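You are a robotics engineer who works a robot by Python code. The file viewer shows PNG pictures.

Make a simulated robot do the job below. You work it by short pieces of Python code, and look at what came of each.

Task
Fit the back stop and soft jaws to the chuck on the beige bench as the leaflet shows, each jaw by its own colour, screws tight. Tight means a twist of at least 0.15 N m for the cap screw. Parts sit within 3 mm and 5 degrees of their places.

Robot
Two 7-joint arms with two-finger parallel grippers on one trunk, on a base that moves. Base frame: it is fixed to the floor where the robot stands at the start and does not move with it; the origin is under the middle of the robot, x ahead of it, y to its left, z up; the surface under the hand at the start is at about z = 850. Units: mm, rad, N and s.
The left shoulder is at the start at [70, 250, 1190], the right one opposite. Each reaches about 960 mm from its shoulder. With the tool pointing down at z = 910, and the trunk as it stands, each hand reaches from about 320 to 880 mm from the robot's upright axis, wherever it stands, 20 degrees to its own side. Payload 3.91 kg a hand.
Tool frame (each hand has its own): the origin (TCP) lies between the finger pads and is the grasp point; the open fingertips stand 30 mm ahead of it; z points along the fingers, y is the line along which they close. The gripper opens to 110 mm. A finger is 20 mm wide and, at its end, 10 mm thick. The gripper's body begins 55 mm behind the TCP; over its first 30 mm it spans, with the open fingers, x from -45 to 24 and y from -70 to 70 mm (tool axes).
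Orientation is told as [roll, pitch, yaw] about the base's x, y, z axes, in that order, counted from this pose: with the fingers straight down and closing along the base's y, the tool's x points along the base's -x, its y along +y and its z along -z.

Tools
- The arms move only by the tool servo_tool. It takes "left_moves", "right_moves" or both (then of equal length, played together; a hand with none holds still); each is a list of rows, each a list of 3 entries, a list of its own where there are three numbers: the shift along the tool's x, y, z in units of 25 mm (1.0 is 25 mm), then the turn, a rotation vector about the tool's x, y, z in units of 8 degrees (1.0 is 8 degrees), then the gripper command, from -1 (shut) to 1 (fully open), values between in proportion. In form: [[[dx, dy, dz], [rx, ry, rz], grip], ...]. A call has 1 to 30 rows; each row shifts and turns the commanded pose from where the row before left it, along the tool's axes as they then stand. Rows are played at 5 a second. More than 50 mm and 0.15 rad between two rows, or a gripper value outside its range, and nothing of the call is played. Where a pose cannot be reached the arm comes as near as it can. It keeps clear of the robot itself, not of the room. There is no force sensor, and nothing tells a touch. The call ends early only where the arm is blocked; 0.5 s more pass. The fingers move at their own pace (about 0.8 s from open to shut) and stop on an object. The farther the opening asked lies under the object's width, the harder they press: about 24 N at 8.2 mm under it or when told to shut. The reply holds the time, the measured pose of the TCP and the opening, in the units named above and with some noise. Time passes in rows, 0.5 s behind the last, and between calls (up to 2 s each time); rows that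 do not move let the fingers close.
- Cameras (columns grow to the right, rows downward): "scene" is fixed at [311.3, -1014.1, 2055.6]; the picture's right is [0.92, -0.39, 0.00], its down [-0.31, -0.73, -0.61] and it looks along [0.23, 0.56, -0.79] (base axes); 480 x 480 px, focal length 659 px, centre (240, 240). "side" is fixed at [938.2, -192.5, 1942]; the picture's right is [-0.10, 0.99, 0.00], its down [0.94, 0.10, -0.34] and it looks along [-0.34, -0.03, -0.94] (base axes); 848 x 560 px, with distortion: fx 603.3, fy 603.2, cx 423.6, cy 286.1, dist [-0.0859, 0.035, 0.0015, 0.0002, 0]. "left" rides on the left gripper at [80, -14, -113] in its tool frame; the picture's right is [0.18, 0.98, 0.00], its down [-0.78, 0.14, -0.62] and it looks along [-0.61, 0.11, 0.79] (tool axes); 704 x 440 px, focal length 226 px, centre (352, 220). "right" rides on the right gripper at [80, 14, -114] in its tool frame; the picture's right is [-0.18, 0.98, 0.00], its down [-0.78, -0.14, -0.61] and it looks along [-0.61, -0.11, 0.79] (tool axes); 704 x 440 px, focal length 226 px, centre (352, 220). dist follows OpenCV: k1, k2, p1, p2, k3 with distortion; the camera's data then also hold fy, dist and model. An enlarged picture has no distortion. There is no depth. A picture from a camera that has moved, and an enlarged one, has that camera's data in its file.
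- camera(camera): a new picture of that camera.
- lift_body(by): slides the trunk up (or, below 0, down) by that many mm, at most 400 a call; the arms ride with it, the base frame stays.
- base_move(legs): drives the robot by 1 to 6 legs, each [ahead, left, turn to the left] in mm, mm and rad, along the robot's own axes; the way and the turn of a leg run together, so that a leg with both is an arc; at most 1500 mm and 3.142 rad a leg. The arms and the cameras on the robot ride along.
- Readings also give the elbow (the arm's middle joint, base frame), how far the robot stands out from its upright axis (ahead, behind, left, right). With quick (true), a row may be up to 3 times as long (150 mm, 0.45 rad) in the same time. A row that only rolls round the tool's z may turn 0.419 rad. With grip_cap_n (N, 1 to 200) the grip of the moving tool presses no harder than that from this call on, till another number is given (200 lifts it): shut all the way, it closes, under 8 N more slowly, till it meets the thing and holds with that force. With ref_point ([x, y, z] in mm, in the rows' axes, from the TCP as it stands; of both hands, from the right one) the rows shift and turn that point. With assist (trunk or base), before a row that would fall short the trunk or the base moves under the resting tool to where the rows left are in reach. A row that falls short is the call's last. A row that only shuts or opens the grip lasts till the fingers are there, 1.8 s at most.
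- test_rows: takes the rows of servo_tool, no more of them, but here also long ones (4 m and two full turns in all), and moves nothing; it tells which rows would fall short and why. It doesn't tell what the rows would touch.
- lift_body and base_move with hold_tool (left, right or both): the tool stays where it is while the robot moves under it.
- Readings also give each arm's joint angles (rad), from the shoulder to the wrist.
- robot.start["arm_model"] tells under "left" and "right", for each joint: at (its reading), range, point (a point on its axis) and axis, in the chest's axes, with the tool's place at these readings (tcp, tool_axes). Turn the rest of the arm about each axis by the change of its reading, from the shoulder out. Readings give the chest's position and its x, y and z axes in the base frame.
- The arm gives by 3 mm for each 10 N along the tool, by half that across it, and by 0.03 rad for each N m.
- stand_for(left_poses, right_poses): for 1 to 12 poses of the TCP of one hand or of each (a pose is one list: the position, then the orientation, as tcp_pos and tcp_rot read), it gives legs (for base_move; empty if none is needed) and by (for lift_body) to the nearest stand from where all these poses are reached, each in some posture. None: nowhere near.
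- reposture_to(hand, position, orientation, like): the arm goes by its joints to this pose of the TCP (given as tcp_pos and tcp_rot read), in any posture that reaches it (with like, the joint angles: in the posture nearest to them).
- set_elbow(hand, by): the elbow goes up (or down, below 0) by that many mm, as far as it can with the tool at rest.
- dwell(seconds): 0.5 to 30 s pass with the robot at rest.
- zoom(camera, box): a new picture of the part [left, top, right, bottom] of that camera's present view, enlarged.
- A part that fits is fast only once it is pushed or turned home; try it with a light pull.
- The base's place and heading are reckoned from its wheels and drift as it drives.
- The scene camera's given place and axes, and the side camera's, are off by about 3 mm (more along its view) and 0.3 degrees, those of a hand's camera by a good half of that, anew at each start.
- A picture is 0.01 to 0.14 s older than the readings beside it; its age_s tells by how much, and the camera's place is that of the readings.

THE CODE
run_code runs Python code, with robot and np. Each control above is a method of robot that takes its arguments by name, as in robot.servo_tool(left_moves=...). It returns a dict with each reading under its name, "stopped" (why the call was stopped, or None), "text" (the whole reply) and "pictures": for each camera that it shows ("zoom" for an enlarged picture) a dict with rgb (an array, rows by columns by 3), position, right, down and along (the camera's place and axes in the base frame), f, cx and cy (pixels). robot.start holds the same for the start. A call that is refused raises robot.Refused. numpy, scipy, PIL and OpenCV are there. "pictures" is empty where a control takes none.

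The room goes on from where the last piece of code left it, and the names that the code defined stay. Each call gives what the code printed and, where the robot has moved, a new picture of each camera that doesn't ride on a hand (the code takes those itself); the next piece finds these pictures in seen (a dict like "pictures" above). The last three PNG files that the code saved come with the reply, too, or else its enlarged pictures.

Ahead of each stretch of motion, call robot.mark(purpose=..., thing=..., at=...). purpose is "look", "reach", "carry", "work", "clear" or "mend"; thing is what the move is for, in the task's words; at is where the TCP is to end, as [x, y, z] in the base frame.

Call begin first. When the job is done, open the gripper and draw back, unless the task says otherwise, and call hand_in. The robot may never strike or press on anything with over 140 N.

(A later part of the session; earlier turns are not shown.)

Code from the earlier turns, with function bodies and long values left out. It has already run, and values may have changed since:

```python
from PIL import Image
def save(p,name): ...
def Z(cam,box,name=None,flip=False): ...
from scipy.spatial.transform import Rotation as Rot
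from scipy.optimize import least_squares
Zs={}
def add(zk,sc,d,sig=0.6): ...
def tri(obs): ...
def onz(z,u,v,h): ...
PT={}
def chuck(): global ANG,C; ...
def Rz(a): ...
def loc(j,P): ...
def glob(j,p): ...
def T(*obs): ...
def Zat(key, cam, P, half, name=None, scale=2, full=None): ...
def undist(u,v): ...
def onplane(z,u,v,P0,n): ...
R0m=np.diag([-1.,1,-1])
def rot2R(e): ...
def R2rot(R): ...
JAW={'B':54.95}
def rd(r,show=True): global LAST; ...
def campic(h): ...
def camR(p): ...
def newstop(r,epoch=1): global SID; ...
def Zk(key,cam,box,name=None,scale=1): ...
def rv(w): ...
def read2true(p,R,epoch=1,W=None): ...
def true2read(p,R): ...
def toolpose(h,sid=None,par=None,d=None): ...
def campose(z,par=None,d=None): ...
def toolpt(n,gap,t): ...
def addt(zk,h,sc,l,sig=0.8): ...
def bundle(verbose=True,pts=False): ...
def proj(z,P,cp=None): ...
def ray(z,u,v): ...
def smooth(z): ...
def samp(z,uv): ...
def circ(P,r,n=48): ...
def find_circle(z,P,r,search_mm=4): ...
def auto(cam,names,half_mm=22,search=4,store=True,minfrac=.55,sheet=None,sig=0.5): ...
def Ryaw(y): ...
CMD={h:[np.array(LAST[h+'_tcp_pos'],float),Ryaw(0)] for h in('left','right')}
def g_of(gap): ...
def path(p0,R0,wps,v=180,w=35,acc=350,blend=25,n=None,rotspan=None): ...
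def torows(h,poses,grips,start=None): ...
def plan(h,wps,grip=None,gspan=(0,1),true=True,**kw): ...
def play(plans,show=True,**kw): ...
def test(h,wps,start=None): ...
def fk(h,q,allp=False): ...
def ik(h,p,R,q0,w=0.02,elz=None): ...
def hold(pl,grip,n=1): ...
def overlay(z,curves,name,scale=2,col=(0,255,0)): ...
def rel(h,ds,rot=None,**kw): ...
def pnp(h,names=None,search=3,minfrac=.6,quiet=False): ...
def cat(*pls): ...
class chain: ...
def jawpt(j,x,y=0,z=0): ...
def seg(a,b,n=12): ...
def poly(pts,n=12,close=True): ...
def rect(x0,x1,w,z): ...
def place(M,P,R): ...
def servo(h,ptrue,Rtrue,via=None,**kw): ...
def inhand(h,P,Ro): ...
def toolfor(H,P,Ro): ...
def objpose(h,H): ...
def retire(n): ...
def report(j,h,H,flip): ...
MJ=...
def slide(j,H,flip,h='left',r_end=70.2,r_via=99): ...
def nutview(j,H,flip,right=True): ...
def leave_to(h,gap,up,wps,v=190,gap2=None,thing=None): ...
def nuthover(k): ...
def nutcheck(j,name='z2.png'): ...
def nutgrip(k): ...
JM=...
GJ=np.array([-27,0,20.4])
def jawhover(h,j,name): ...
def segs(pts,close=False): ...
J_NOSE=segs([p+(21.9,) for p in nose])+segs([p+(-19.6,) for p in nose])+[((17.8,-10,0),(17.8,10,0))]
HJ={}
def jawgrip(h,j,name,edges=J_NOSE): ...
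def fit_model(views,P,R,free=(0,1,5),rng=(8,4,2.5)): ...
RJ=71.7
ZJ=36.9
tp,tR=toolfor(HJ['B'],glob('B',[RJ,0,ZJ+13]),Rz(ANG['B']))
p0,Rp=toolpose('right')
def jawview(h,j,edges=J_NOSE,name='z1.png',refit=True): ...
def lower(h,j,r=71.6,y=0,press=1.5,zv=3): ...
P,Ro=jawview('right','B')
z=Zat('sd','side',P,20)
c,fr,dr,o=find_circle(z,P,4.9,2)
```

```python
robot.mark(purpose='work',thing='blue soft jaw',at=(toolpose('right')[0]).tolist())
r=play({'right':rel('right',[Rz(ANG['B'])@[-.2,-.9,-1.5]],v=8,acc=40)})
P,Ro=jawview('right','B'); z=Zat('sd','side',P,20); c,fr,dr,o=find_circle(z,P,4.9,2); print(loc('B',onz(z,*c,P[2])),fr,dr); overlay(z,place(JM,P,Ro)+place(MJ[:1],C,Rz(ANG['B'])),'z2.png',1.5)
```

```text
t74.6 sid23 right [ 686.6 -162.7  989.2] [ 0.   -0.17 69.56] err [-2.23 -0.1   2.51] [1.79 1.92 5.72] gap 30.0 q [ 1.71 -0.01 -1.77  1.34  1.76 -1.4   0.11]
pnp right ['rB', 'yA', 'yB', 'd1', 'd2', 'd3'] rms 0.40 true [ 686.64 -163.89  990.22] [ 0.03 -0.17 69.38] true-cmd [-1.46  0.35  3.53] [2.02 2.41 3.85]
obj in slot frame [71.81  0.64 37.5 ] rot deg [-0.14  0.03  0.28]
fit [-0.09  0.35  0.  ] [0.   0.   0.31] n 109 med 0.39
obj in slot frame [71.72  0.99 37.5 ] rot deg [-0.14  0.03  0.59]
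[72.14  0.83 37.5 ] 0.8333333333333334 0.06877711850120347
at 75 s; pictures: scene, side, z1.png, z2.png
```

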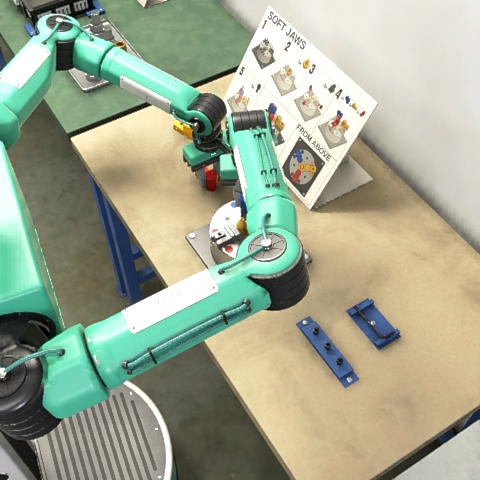

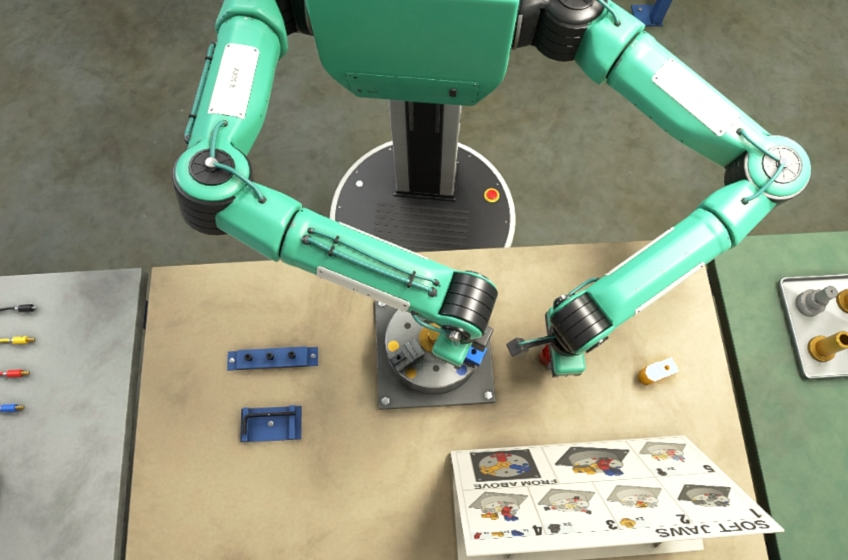

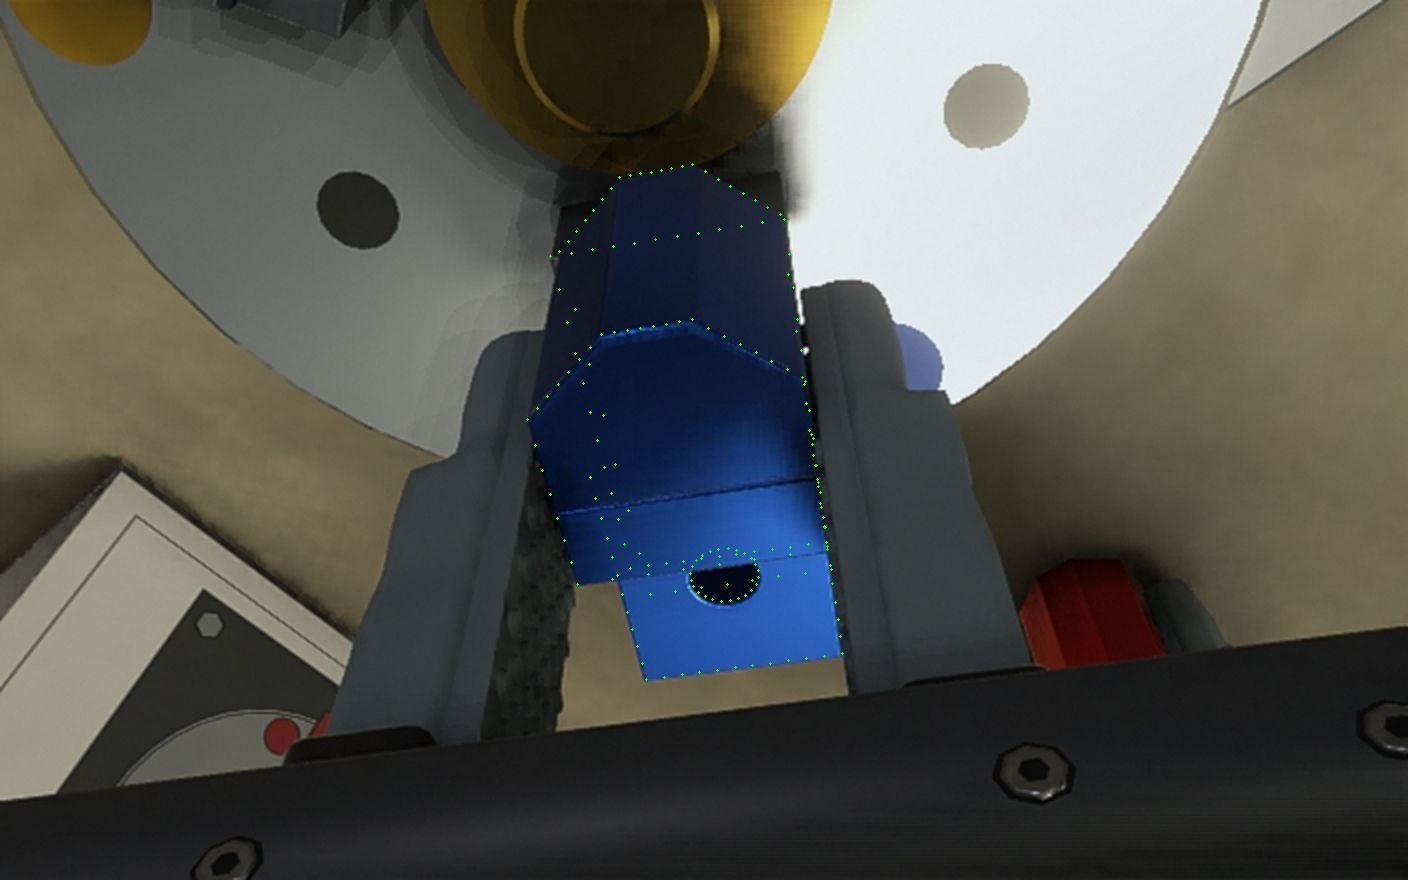

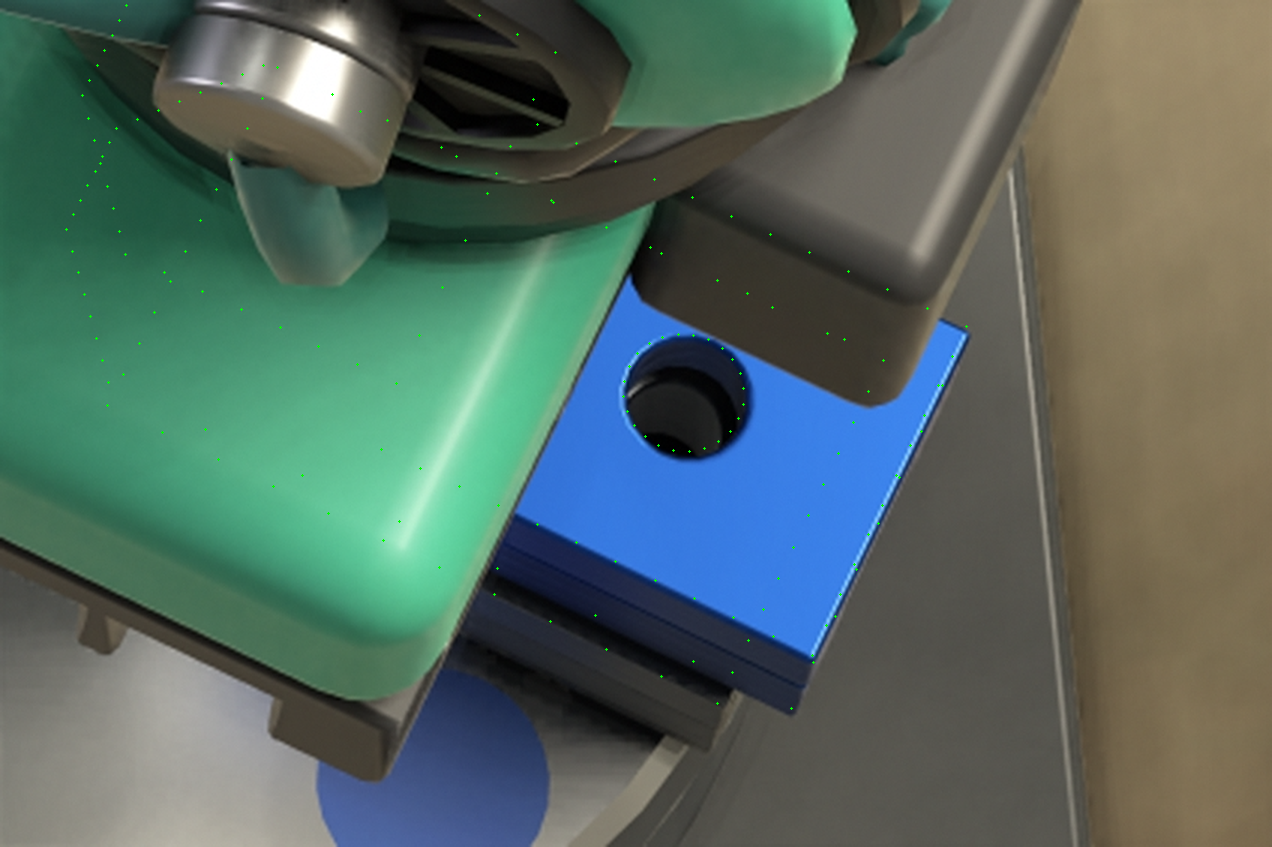

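```python
z=Zs['hold_stop2']; p,R=toolpose('right',z['sid'])
for uv in [(797,525),(828,520),(860,516),(885,521),(903,560),(912,610),(917,641),(958,644),(975,700),(1015,870),(590,560),(545,563),(515,578),(492,640),(485,703),(436,720)]:
    print(uv,[R.T@(onplane(z,uv[0]/2,uv[1]/2,p+R@[x,0,0],R[:,0])-p) for x in (9.5,7.5)])
z=Zs['sideP']; 
P1,e=T(('sideP',2,1436,675),('sceneP',3,447,421),('rightP',2,961,428)); print('rack top',P1,e)
P1,e=T(('sideP',2,1554,680),('sceneP',3,390,374),('rightP',2,1027,391)); print('rack base',P1,e)
print(PT['s1'])
z=Zs['r2_s1']; s=PT['s1']
overlay(z,[circ(s,6.2),circ(s,3.75),circ(s-[0,0,.4],6.5),circ(s-[0,0,8],6.5),circ([s[0],s[1],860],4.5)],'z1.png')
Image.fromarray(Zs['r2_key']['rgb']).resize((1408,880),Image.LANCZOS).save('z2.png')
```

```text
(797, 525) [array([ 9.5 , 11.51, 30.37]), array([ 7.5 , 11.4 , 34.38])]
(828, 520) [array([ 9.5 , 14.96, 30.38]), array([ 7.5 , 14.95, 34.4 ])]
(860, 516) [array([ 9.5 , 18.49, 30.12]), array([ 7.5 , 18.58, 34.12])]
(885, 521) [array([ 9.5 , 21.05, 28.  ]), array([ 7.5 , 21.21, 31.95])]
(903, 560) [array([ 9.5 , 22.06, 18.7 ]), array([ 7.5 , 22.25, 22.39])]
(912, 610) [array([ 9.5 , 21.89,  8.42]), array([ 7.5 , 22.07, 11.82])]
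(917, 641) [array([ 9.5 , 21.74,  2.6 ]), array([ 7.5 , 21.92,  5.84])]
(958, 644) [array([ 9.5 , 25.39,  1.01]), array([ 7.5 , 25.67,  4.2 ])]
(975, 700) [array([ 9.5 , 25.62, -8.56]), array([ 7.5 , 25.91, -5.63])]
(1015, 870) [array([  9.5 ,  25.33, -31.73]), array([  7.5 ,  25.61, -29.45])]
(590, 560) [array([  9.5 , -11.96,  29.88]), array([  7.5 , -12.71,  33.88])]
(545, 563) [array([  9.5 , -17.25,  30.91]), array([  7.5 , -18.16,  34.93])]
(515, 578) [array([  9.5 , -20.46,  28.41]), array([  7.5 , -21.46,  32.37])]
(492, 640) [array([  9.5 , -21.42,  15.25]), array([  7.5 , -22.44,  18.84])]
(485, 703) [array([  9.5 , -20.55,   3.06]), array([  7.5 , -21.54,   6.31])]
(436, 720) [array([  9.5 , -25.24,   1.29]), array([  7.5 , -26.37,   4.49])]
rack top [ 690.49 -440.03  860.16] 0.7287495484964097
rack base [ 687.2  -420.52  851.37] 0.6493156054781366
[ 711.74 -461.87  876.22]
at 75 s; pictures: z1.png, z2.png
```

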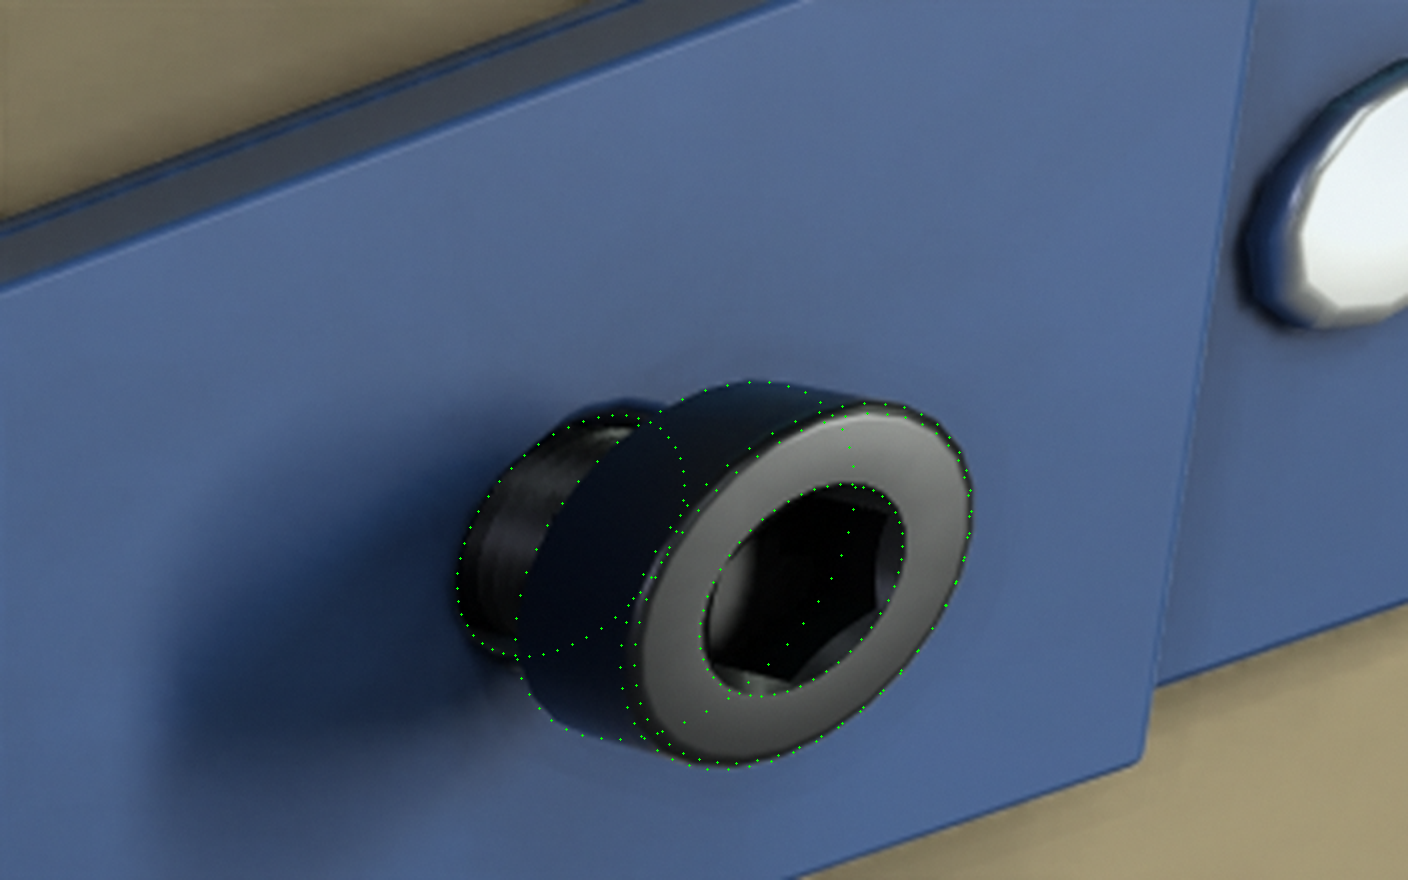

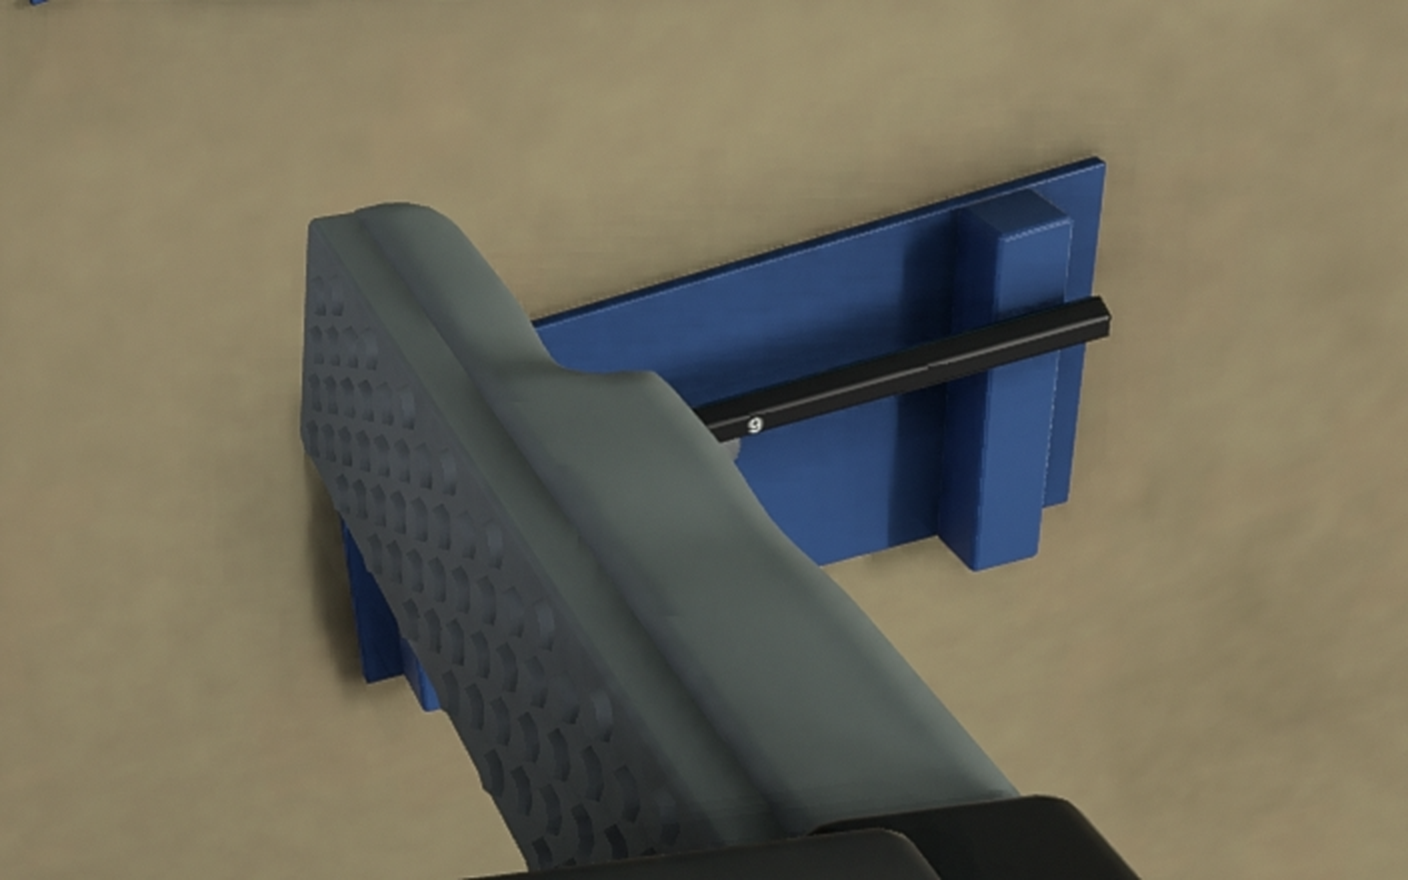

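```python
HJ['R']=(np.array([-28.0,-.15,20.76]),R0m@rv(np.radians([-.23,0,0])))
tp,tR=toolfor(HJ['R'],glob('R',[RJ,0,ZJ+13]),Rz(ANG['R'])); p0,Rp=toolpose('left')
pc,Rc=read2true(*CMD['right']); s=PT['s1']
cr=chain('right').rel([[0,0,3.2]],v=15,acc=80).grip(g_of(42)).to([(pc+[0,0,72],Rc),(s+[0,15,160],Ryaw(120)),(s+[0,0,42],Ryaw(129))],grip=g_of(26),gspan=(.4,.9),v=180,blend=30)
cl=chain('left').grip(-1,12).to([(np.r_[p0[:2]+[-8,-10],1050],Ryaw(112)),(np.r_[tp[:2]+[-5,10],1050],Ryaw(186)),(tp+[0,0,20],tR),(tp,tR)],v=170,w=36,acc=280,blend=25)
print(len(cr.po),len(cl.po))
robot.mark(purpose='clear',thing='blue soft jaw',at=(s+[0,0,42]).tolist())
r=play({'right':cr.p()})
def jawcheck(j,name=None,cams=('side','scene')):
    P=glob(j,[RJ,0,ZJ]); vs=[Zat('jc'+c,c,P+Rz(ANG[j])@[-16,0,0],22) for c in cams]; ob=[]
    for z in vs:
        c,fr,dr,o=find_circle(z,P,4.85,2); print(z['cam'],round(fr,2),loc(j,onz(z,*c,P[2]))); ob.append((z,*c))
    if len(ob)>1: print('hole',loc(j,tri(ob)))
    for z,n in zip(vs,name or []): overlay(z,place(JM,P,Rz(ANG[j]))+place(MJ[:1],C,Rz(ANG[j])),n,1.7)
jawcheck('B',['z1.png','z2.png'])
```

```text
20 32
t79.3 sid24 right [ 711.9 -459.5  918.2] [  0.06   0.17 129.2 ] err [-0.92  0.7  -0.02] [-2.96 -1.12  2.34] gap 26.0 q [ 1.6   0.65 -1.81  1.69  1.56 -1.35 -1.21]
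side 0.85 [72.33  0.75 36.9 ]
scene 0.5 [72.77  0.6  36.9 ]
hole [72.35  0.62 37.38]
at 79 s; pictures: scene, side, z1.png, z2.png
```

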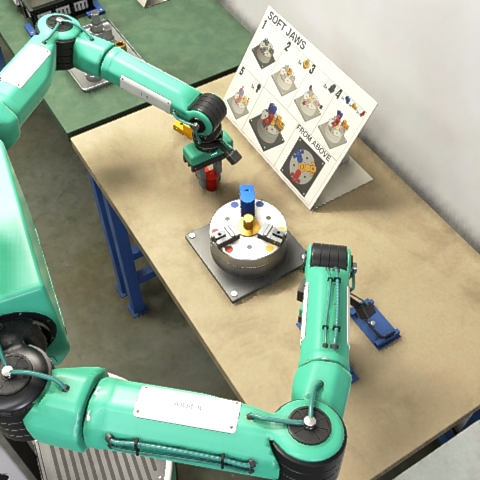

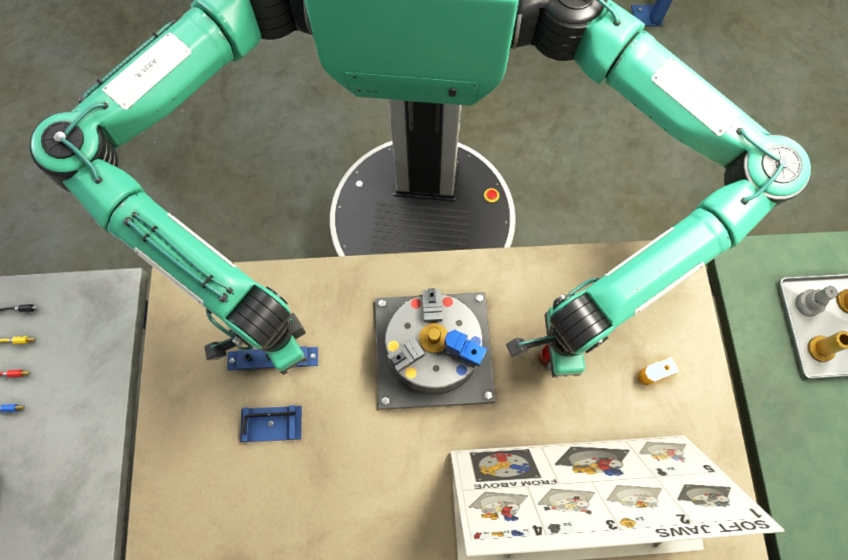

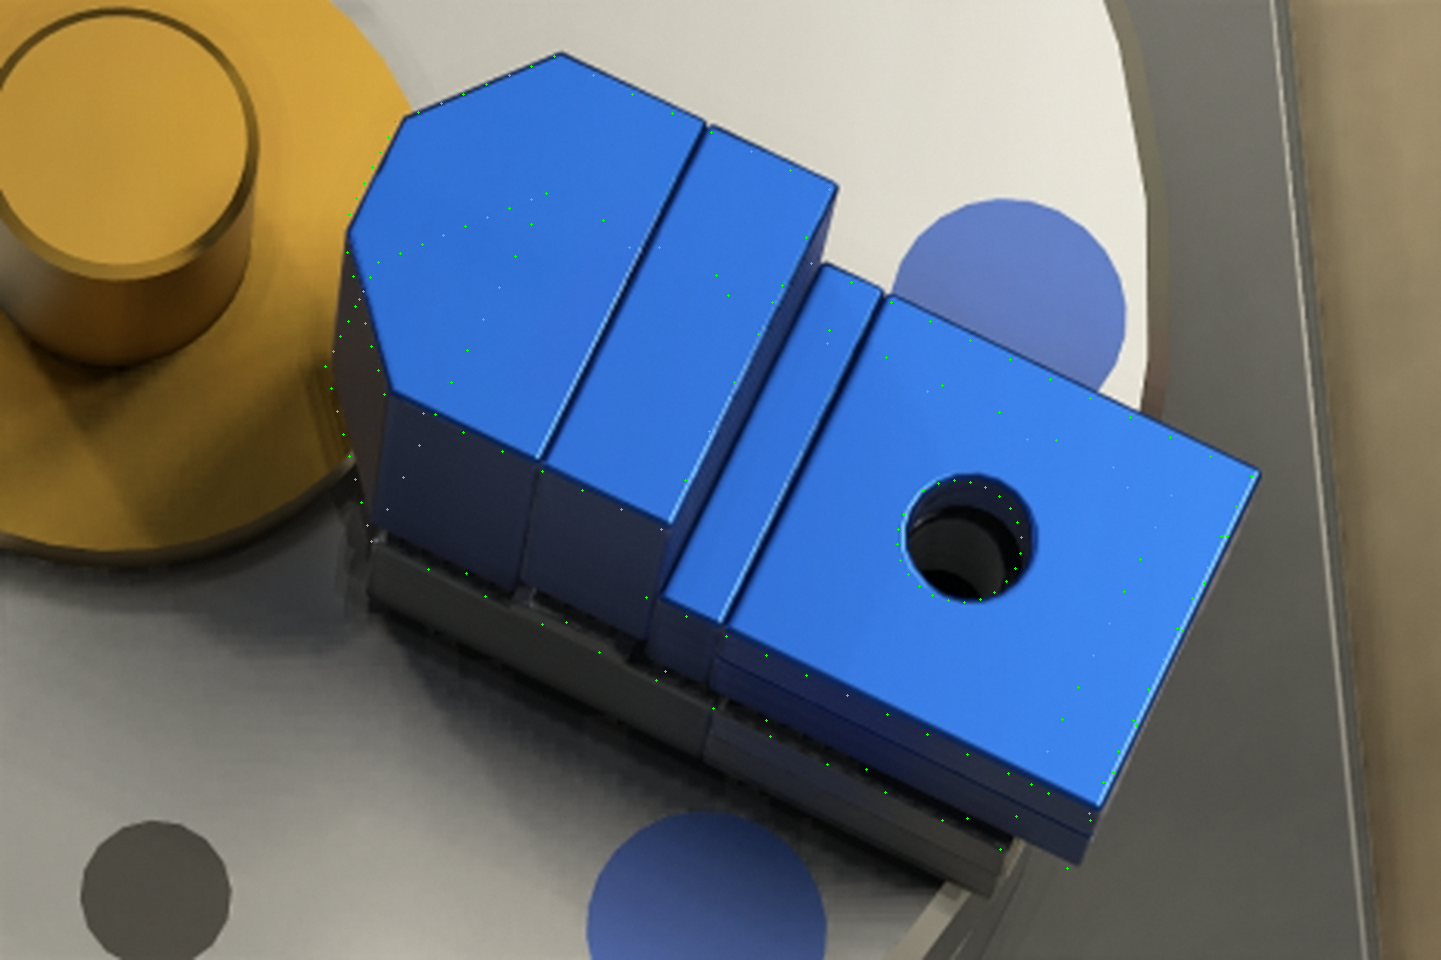

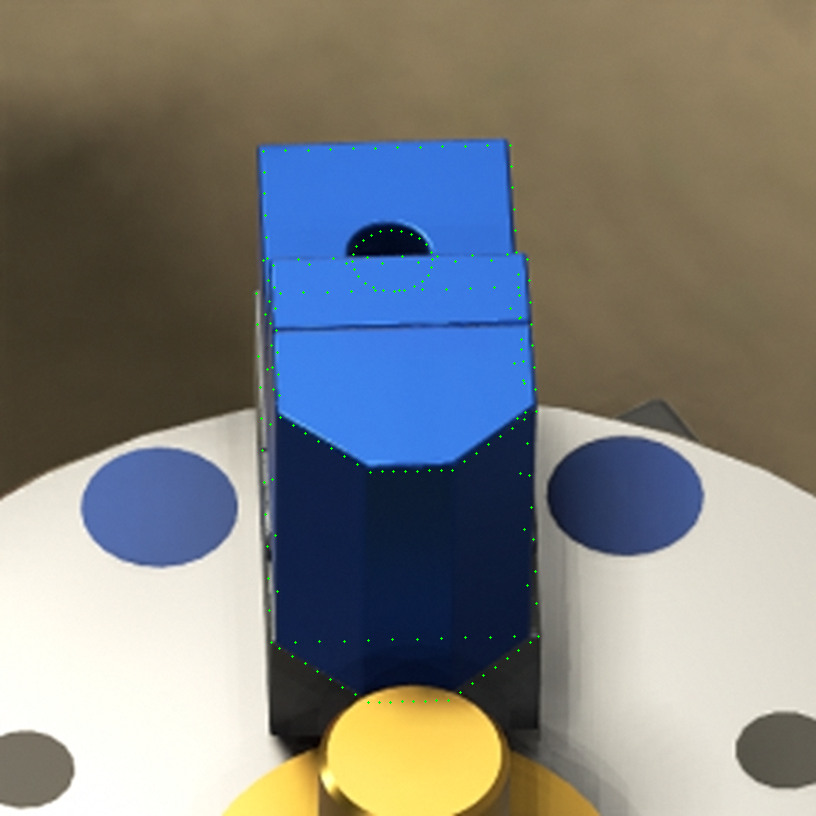

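```python
ZJ=37.3
robot.mark(purpose='carry',thing='red soft jaw',at=(tp-[0,0,13]).tolist())
wps=[(np.r_[p0[:2]+[-10,-10],1048],Ryaw(118)),(np.r_[tp[:2]+[-3,6],1048],Ryaw(186)),(tp+[0,0,20],tR),(tp+[0,0,.5],tR)]
test('left',wps)
r=play({'left':plan('left',wps,v=170,w=36,acc=280,blend=25)})
P,Ro=jawview('left','R',refit=False)
z=Zat('sd','side',P,20); c,fr,dr,o=find_circle(z,P,4.9,2); print(loc('R',onz(z,*c,P[2])),fr,dr); overlay(z,place(JM,P,Ro)+place(MJ[:1],C,Rz(ANG['R'])),'z2.png',1.5)
z=Zat('sc','scene',P+Ro@[-10,0,-10],22); overlay(z,place(JM,P,Ro)+place(MJ[:1],C,Rz(ANG['R'])),'z3.png',2)
```

```text
every row is in reach
t83.9 sid25 left [ 630.1 -210.6 1003.6] [   0.      0.   -170.74] err [1.02 0.11 0.59] [3.96 0.64 4.1 ] gap 30.2 q [ 1.63  0.53 -1.62  1.9  -1.53  1.54  1.53]
pnp left ['yA', 'yB', 'd1', 'd2', 'd3'] rms 0.67 true [ 629.56 -212.97 1003.  ] [   0.01   -0.02 -170.88] true-cmd [ 1.26 -0.69 -0.01] [3.76 0.88 2.8 ]
obj in slot frame [70.57  0.88 50.4 ] rot deg [-0.22 -0.02  0.16]
[71.51  2.98 50.4 ] 0.2916666666666667 -0.1077152118853647
at 84 s; pictures: scene, side, z1.png, z2.png, z3.png
```

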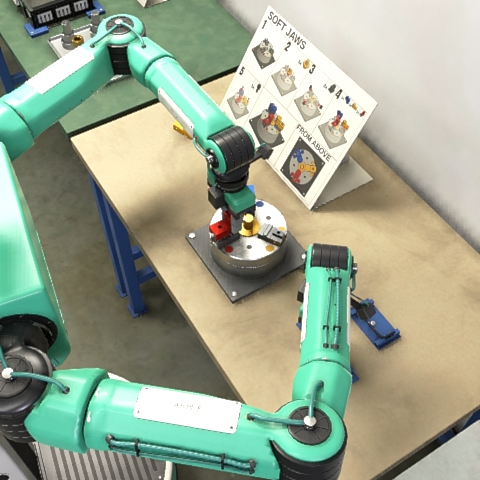

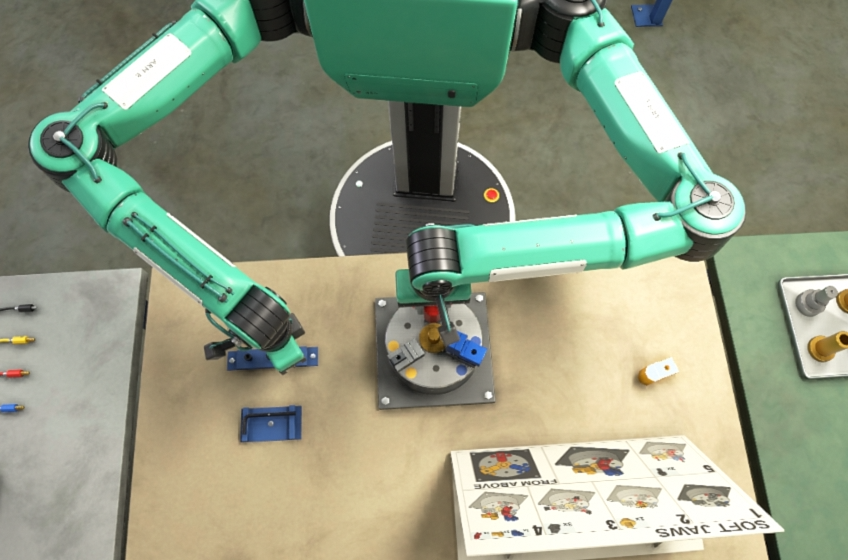

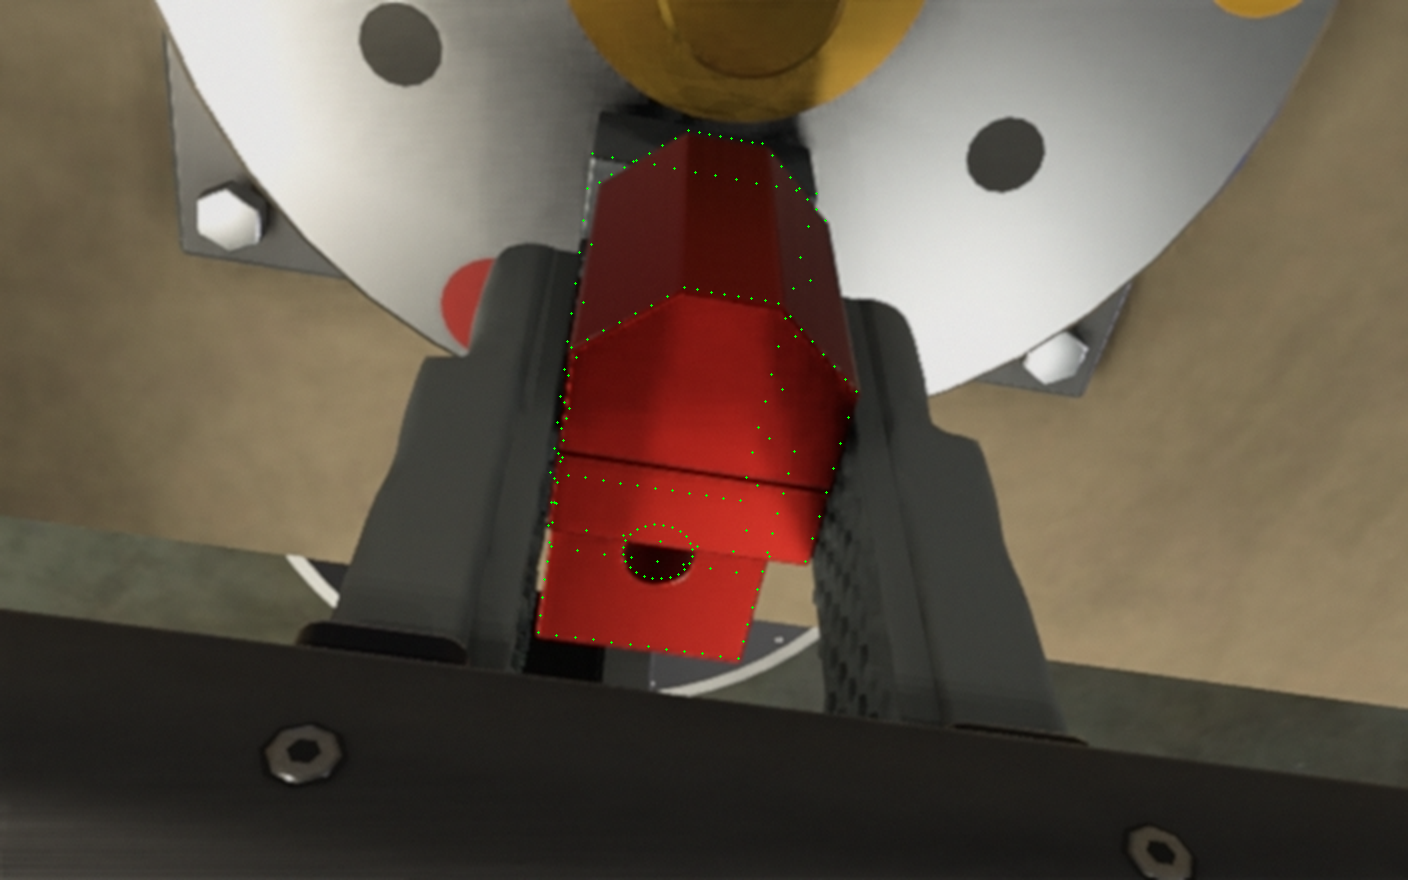

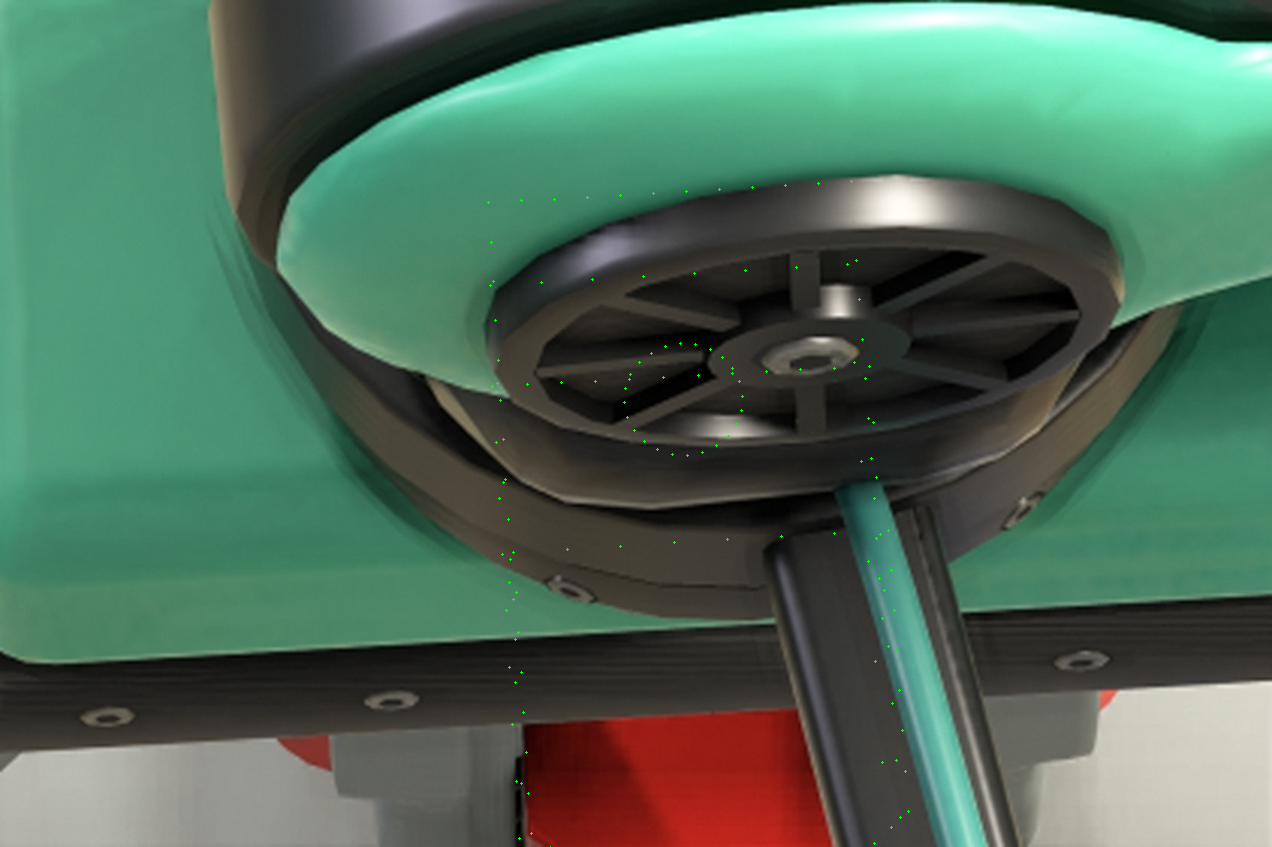

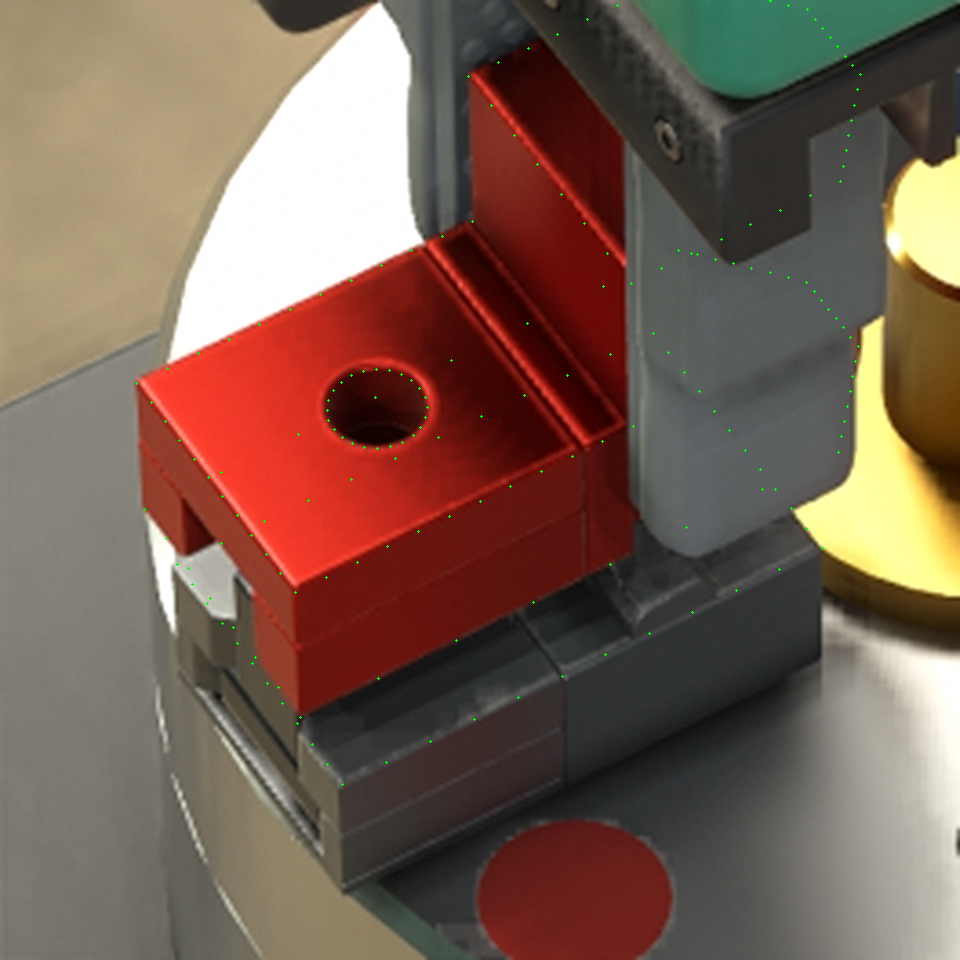

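```python
J_OUT=segs([(-15,14.75,0),(17.85,14.75,0),(17.85,-14.75,0),(-15,-14.75,0)])
P2,Ro2=fit_model([(Zs['R_v'],J_NOSE),(Zs['sc'],J_OUT)],P,Ro,free=(0,1,2))
HJ['R']=inhand('left',P2,Ro2); report('R','left',HJ['R'],0)
r=lower('left','R',r=71.7,y=.1,press=2.5)
P,Ro=jawview('left','R',refit=False)
z=Zat('sc','scene',P+Ro@[-10,0,-10],22); overlay(z,place(JM,P,Ro)+place(MJ[:1],C,Rz(ANG['R'])),'z2.png',2)
```

```text
fit [-0.03 -0.02  0.7 ] [0. 0. 0.] n 230 med 0.73
obj in slot frame [70.54  0.85 51.1 ] rot deg [-0.22 -0.02  0.16]
t85.8 sid26 left [ 627.6 -211.3  990.4] [   0.11    0.06 -170.74] err [-0.21 -1.15  3.69] [5.91 0.22 6.91] gap 30.2 q [ 1.61  0.53 -1.63  1.9  -1.55  1.52  1.53]
pnp left ['yA', 'yB', 'd1', 'd2', 'd3'] rms 0.74 true [ 627.63 -211.82  989.4 ] [   0.1     0.05 -170.89] true-cmd [ 0.6  -0.11  2.68] [6.14 0.35 5.53]
obj in slot frame [72.24 -0.55 37.46] rot deg [-0.13  0.05  0.16]
at 86 s; pictures: scene, side, z1.png, z2.png
```

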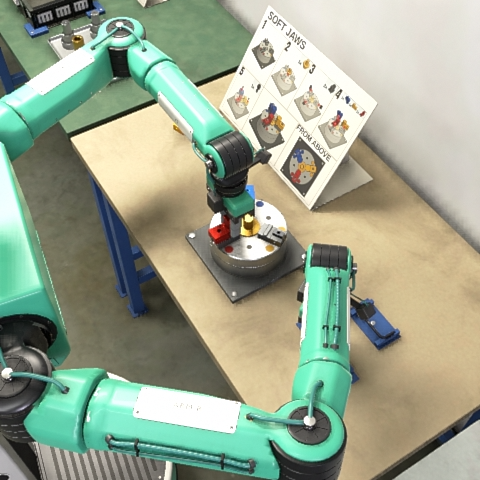

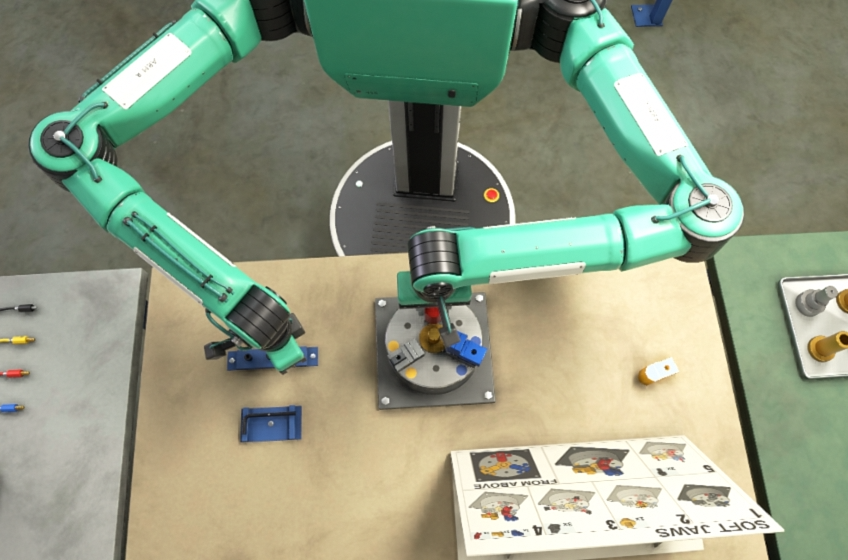

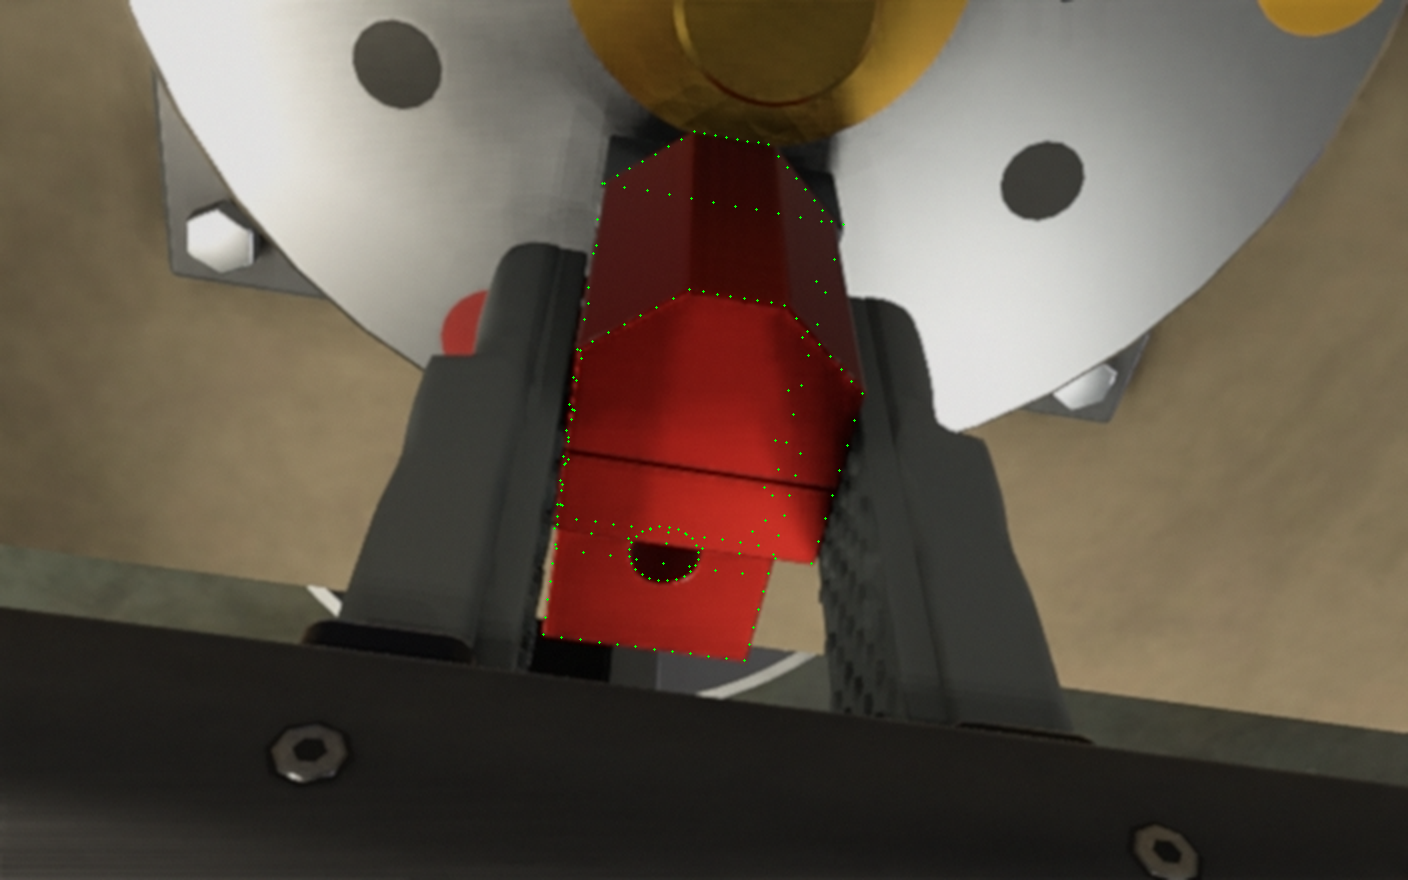

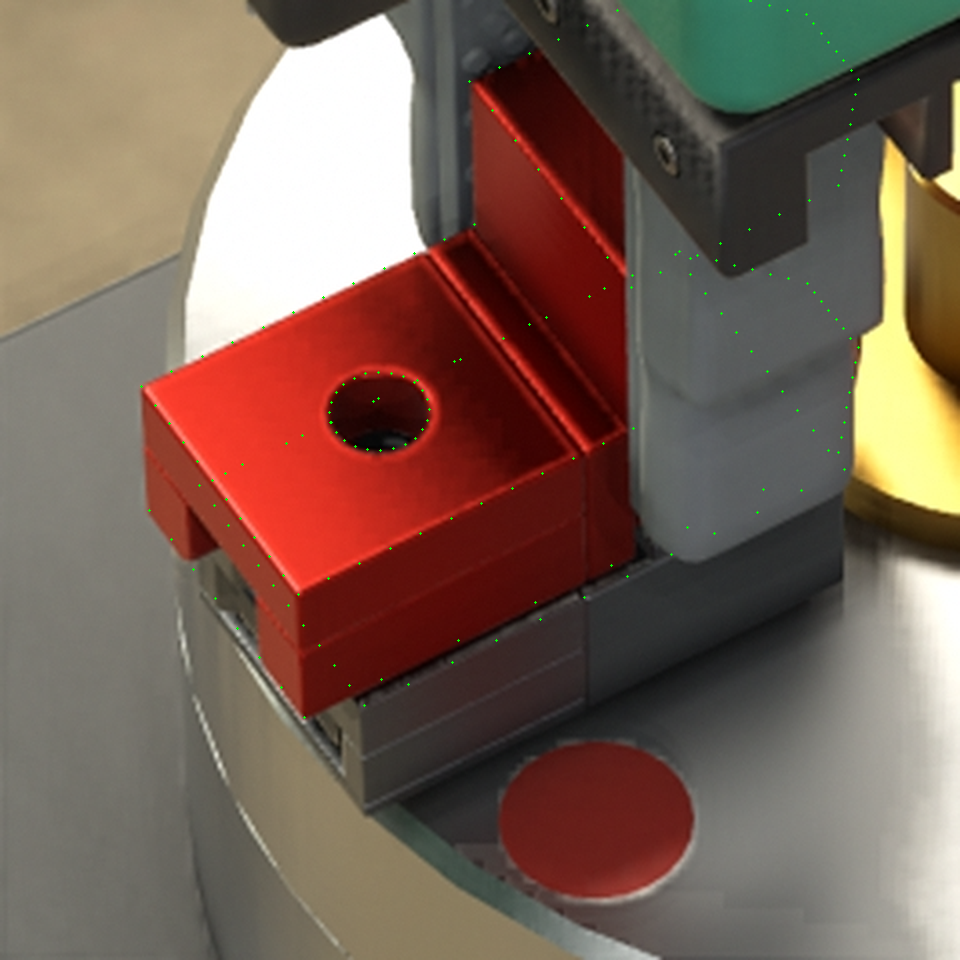

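```python
pc,Rc=read2true(*CMD['left']); hv=jawpt('Y',-27,0,62); yy=JAW['Y']+180
wps=[(pc+[0,0,70],Rc),(np.r_[hv[:2]+[-5,-25],1030],Ryaw(yy-8)),(hv,Ryaw(yy))]
test('left',wps+[(jawpt('Y',*GJ),Ryaw(yy))])
cl=chain('left').rel([[0,0,2.5]],v=15,acc=80).grip(g_of(45)).to(wps,v=175,w=37,blend=30)
print(len(cl.po))
robot.mark(purpose='reach',thing='yellow soft jaw',at=jawpt('Y',*GJ).tolist())
r=play({'left':cl.p()})
jawhover('left','Y','z1.png'); jawcheck('R',['z2.png','z3.png'])
```

```text
every row is in reach
24
t91.8 sid27 left [680.3 201.3 931.6] [ -0.11   0.06 -62.85] err [0.1  1.31 0.07] [-0.02  2.24  1.12] gap 45.2 q [ 1.55  1.21 -1.71  1.63 -1.58  1.41  2.46]
pnp left ['hY'] rms 0.03 true [679.89 198.48 931.76] [ -0.12   0.05 -62.92] true-cmd [-0.02  0.12  0.23] [-0.2   2.27  1.17]
[-26.88  -0.04  62.23]
side 0.71 [72.45 -0.45 37.3 ]
scene 0.88 [72.35 -0.64 37.3 ]
hole [72.4  -0.47 37.5 ]
at 92 s; pictures: scene, side, z1.png, z2.png, z3.png
```

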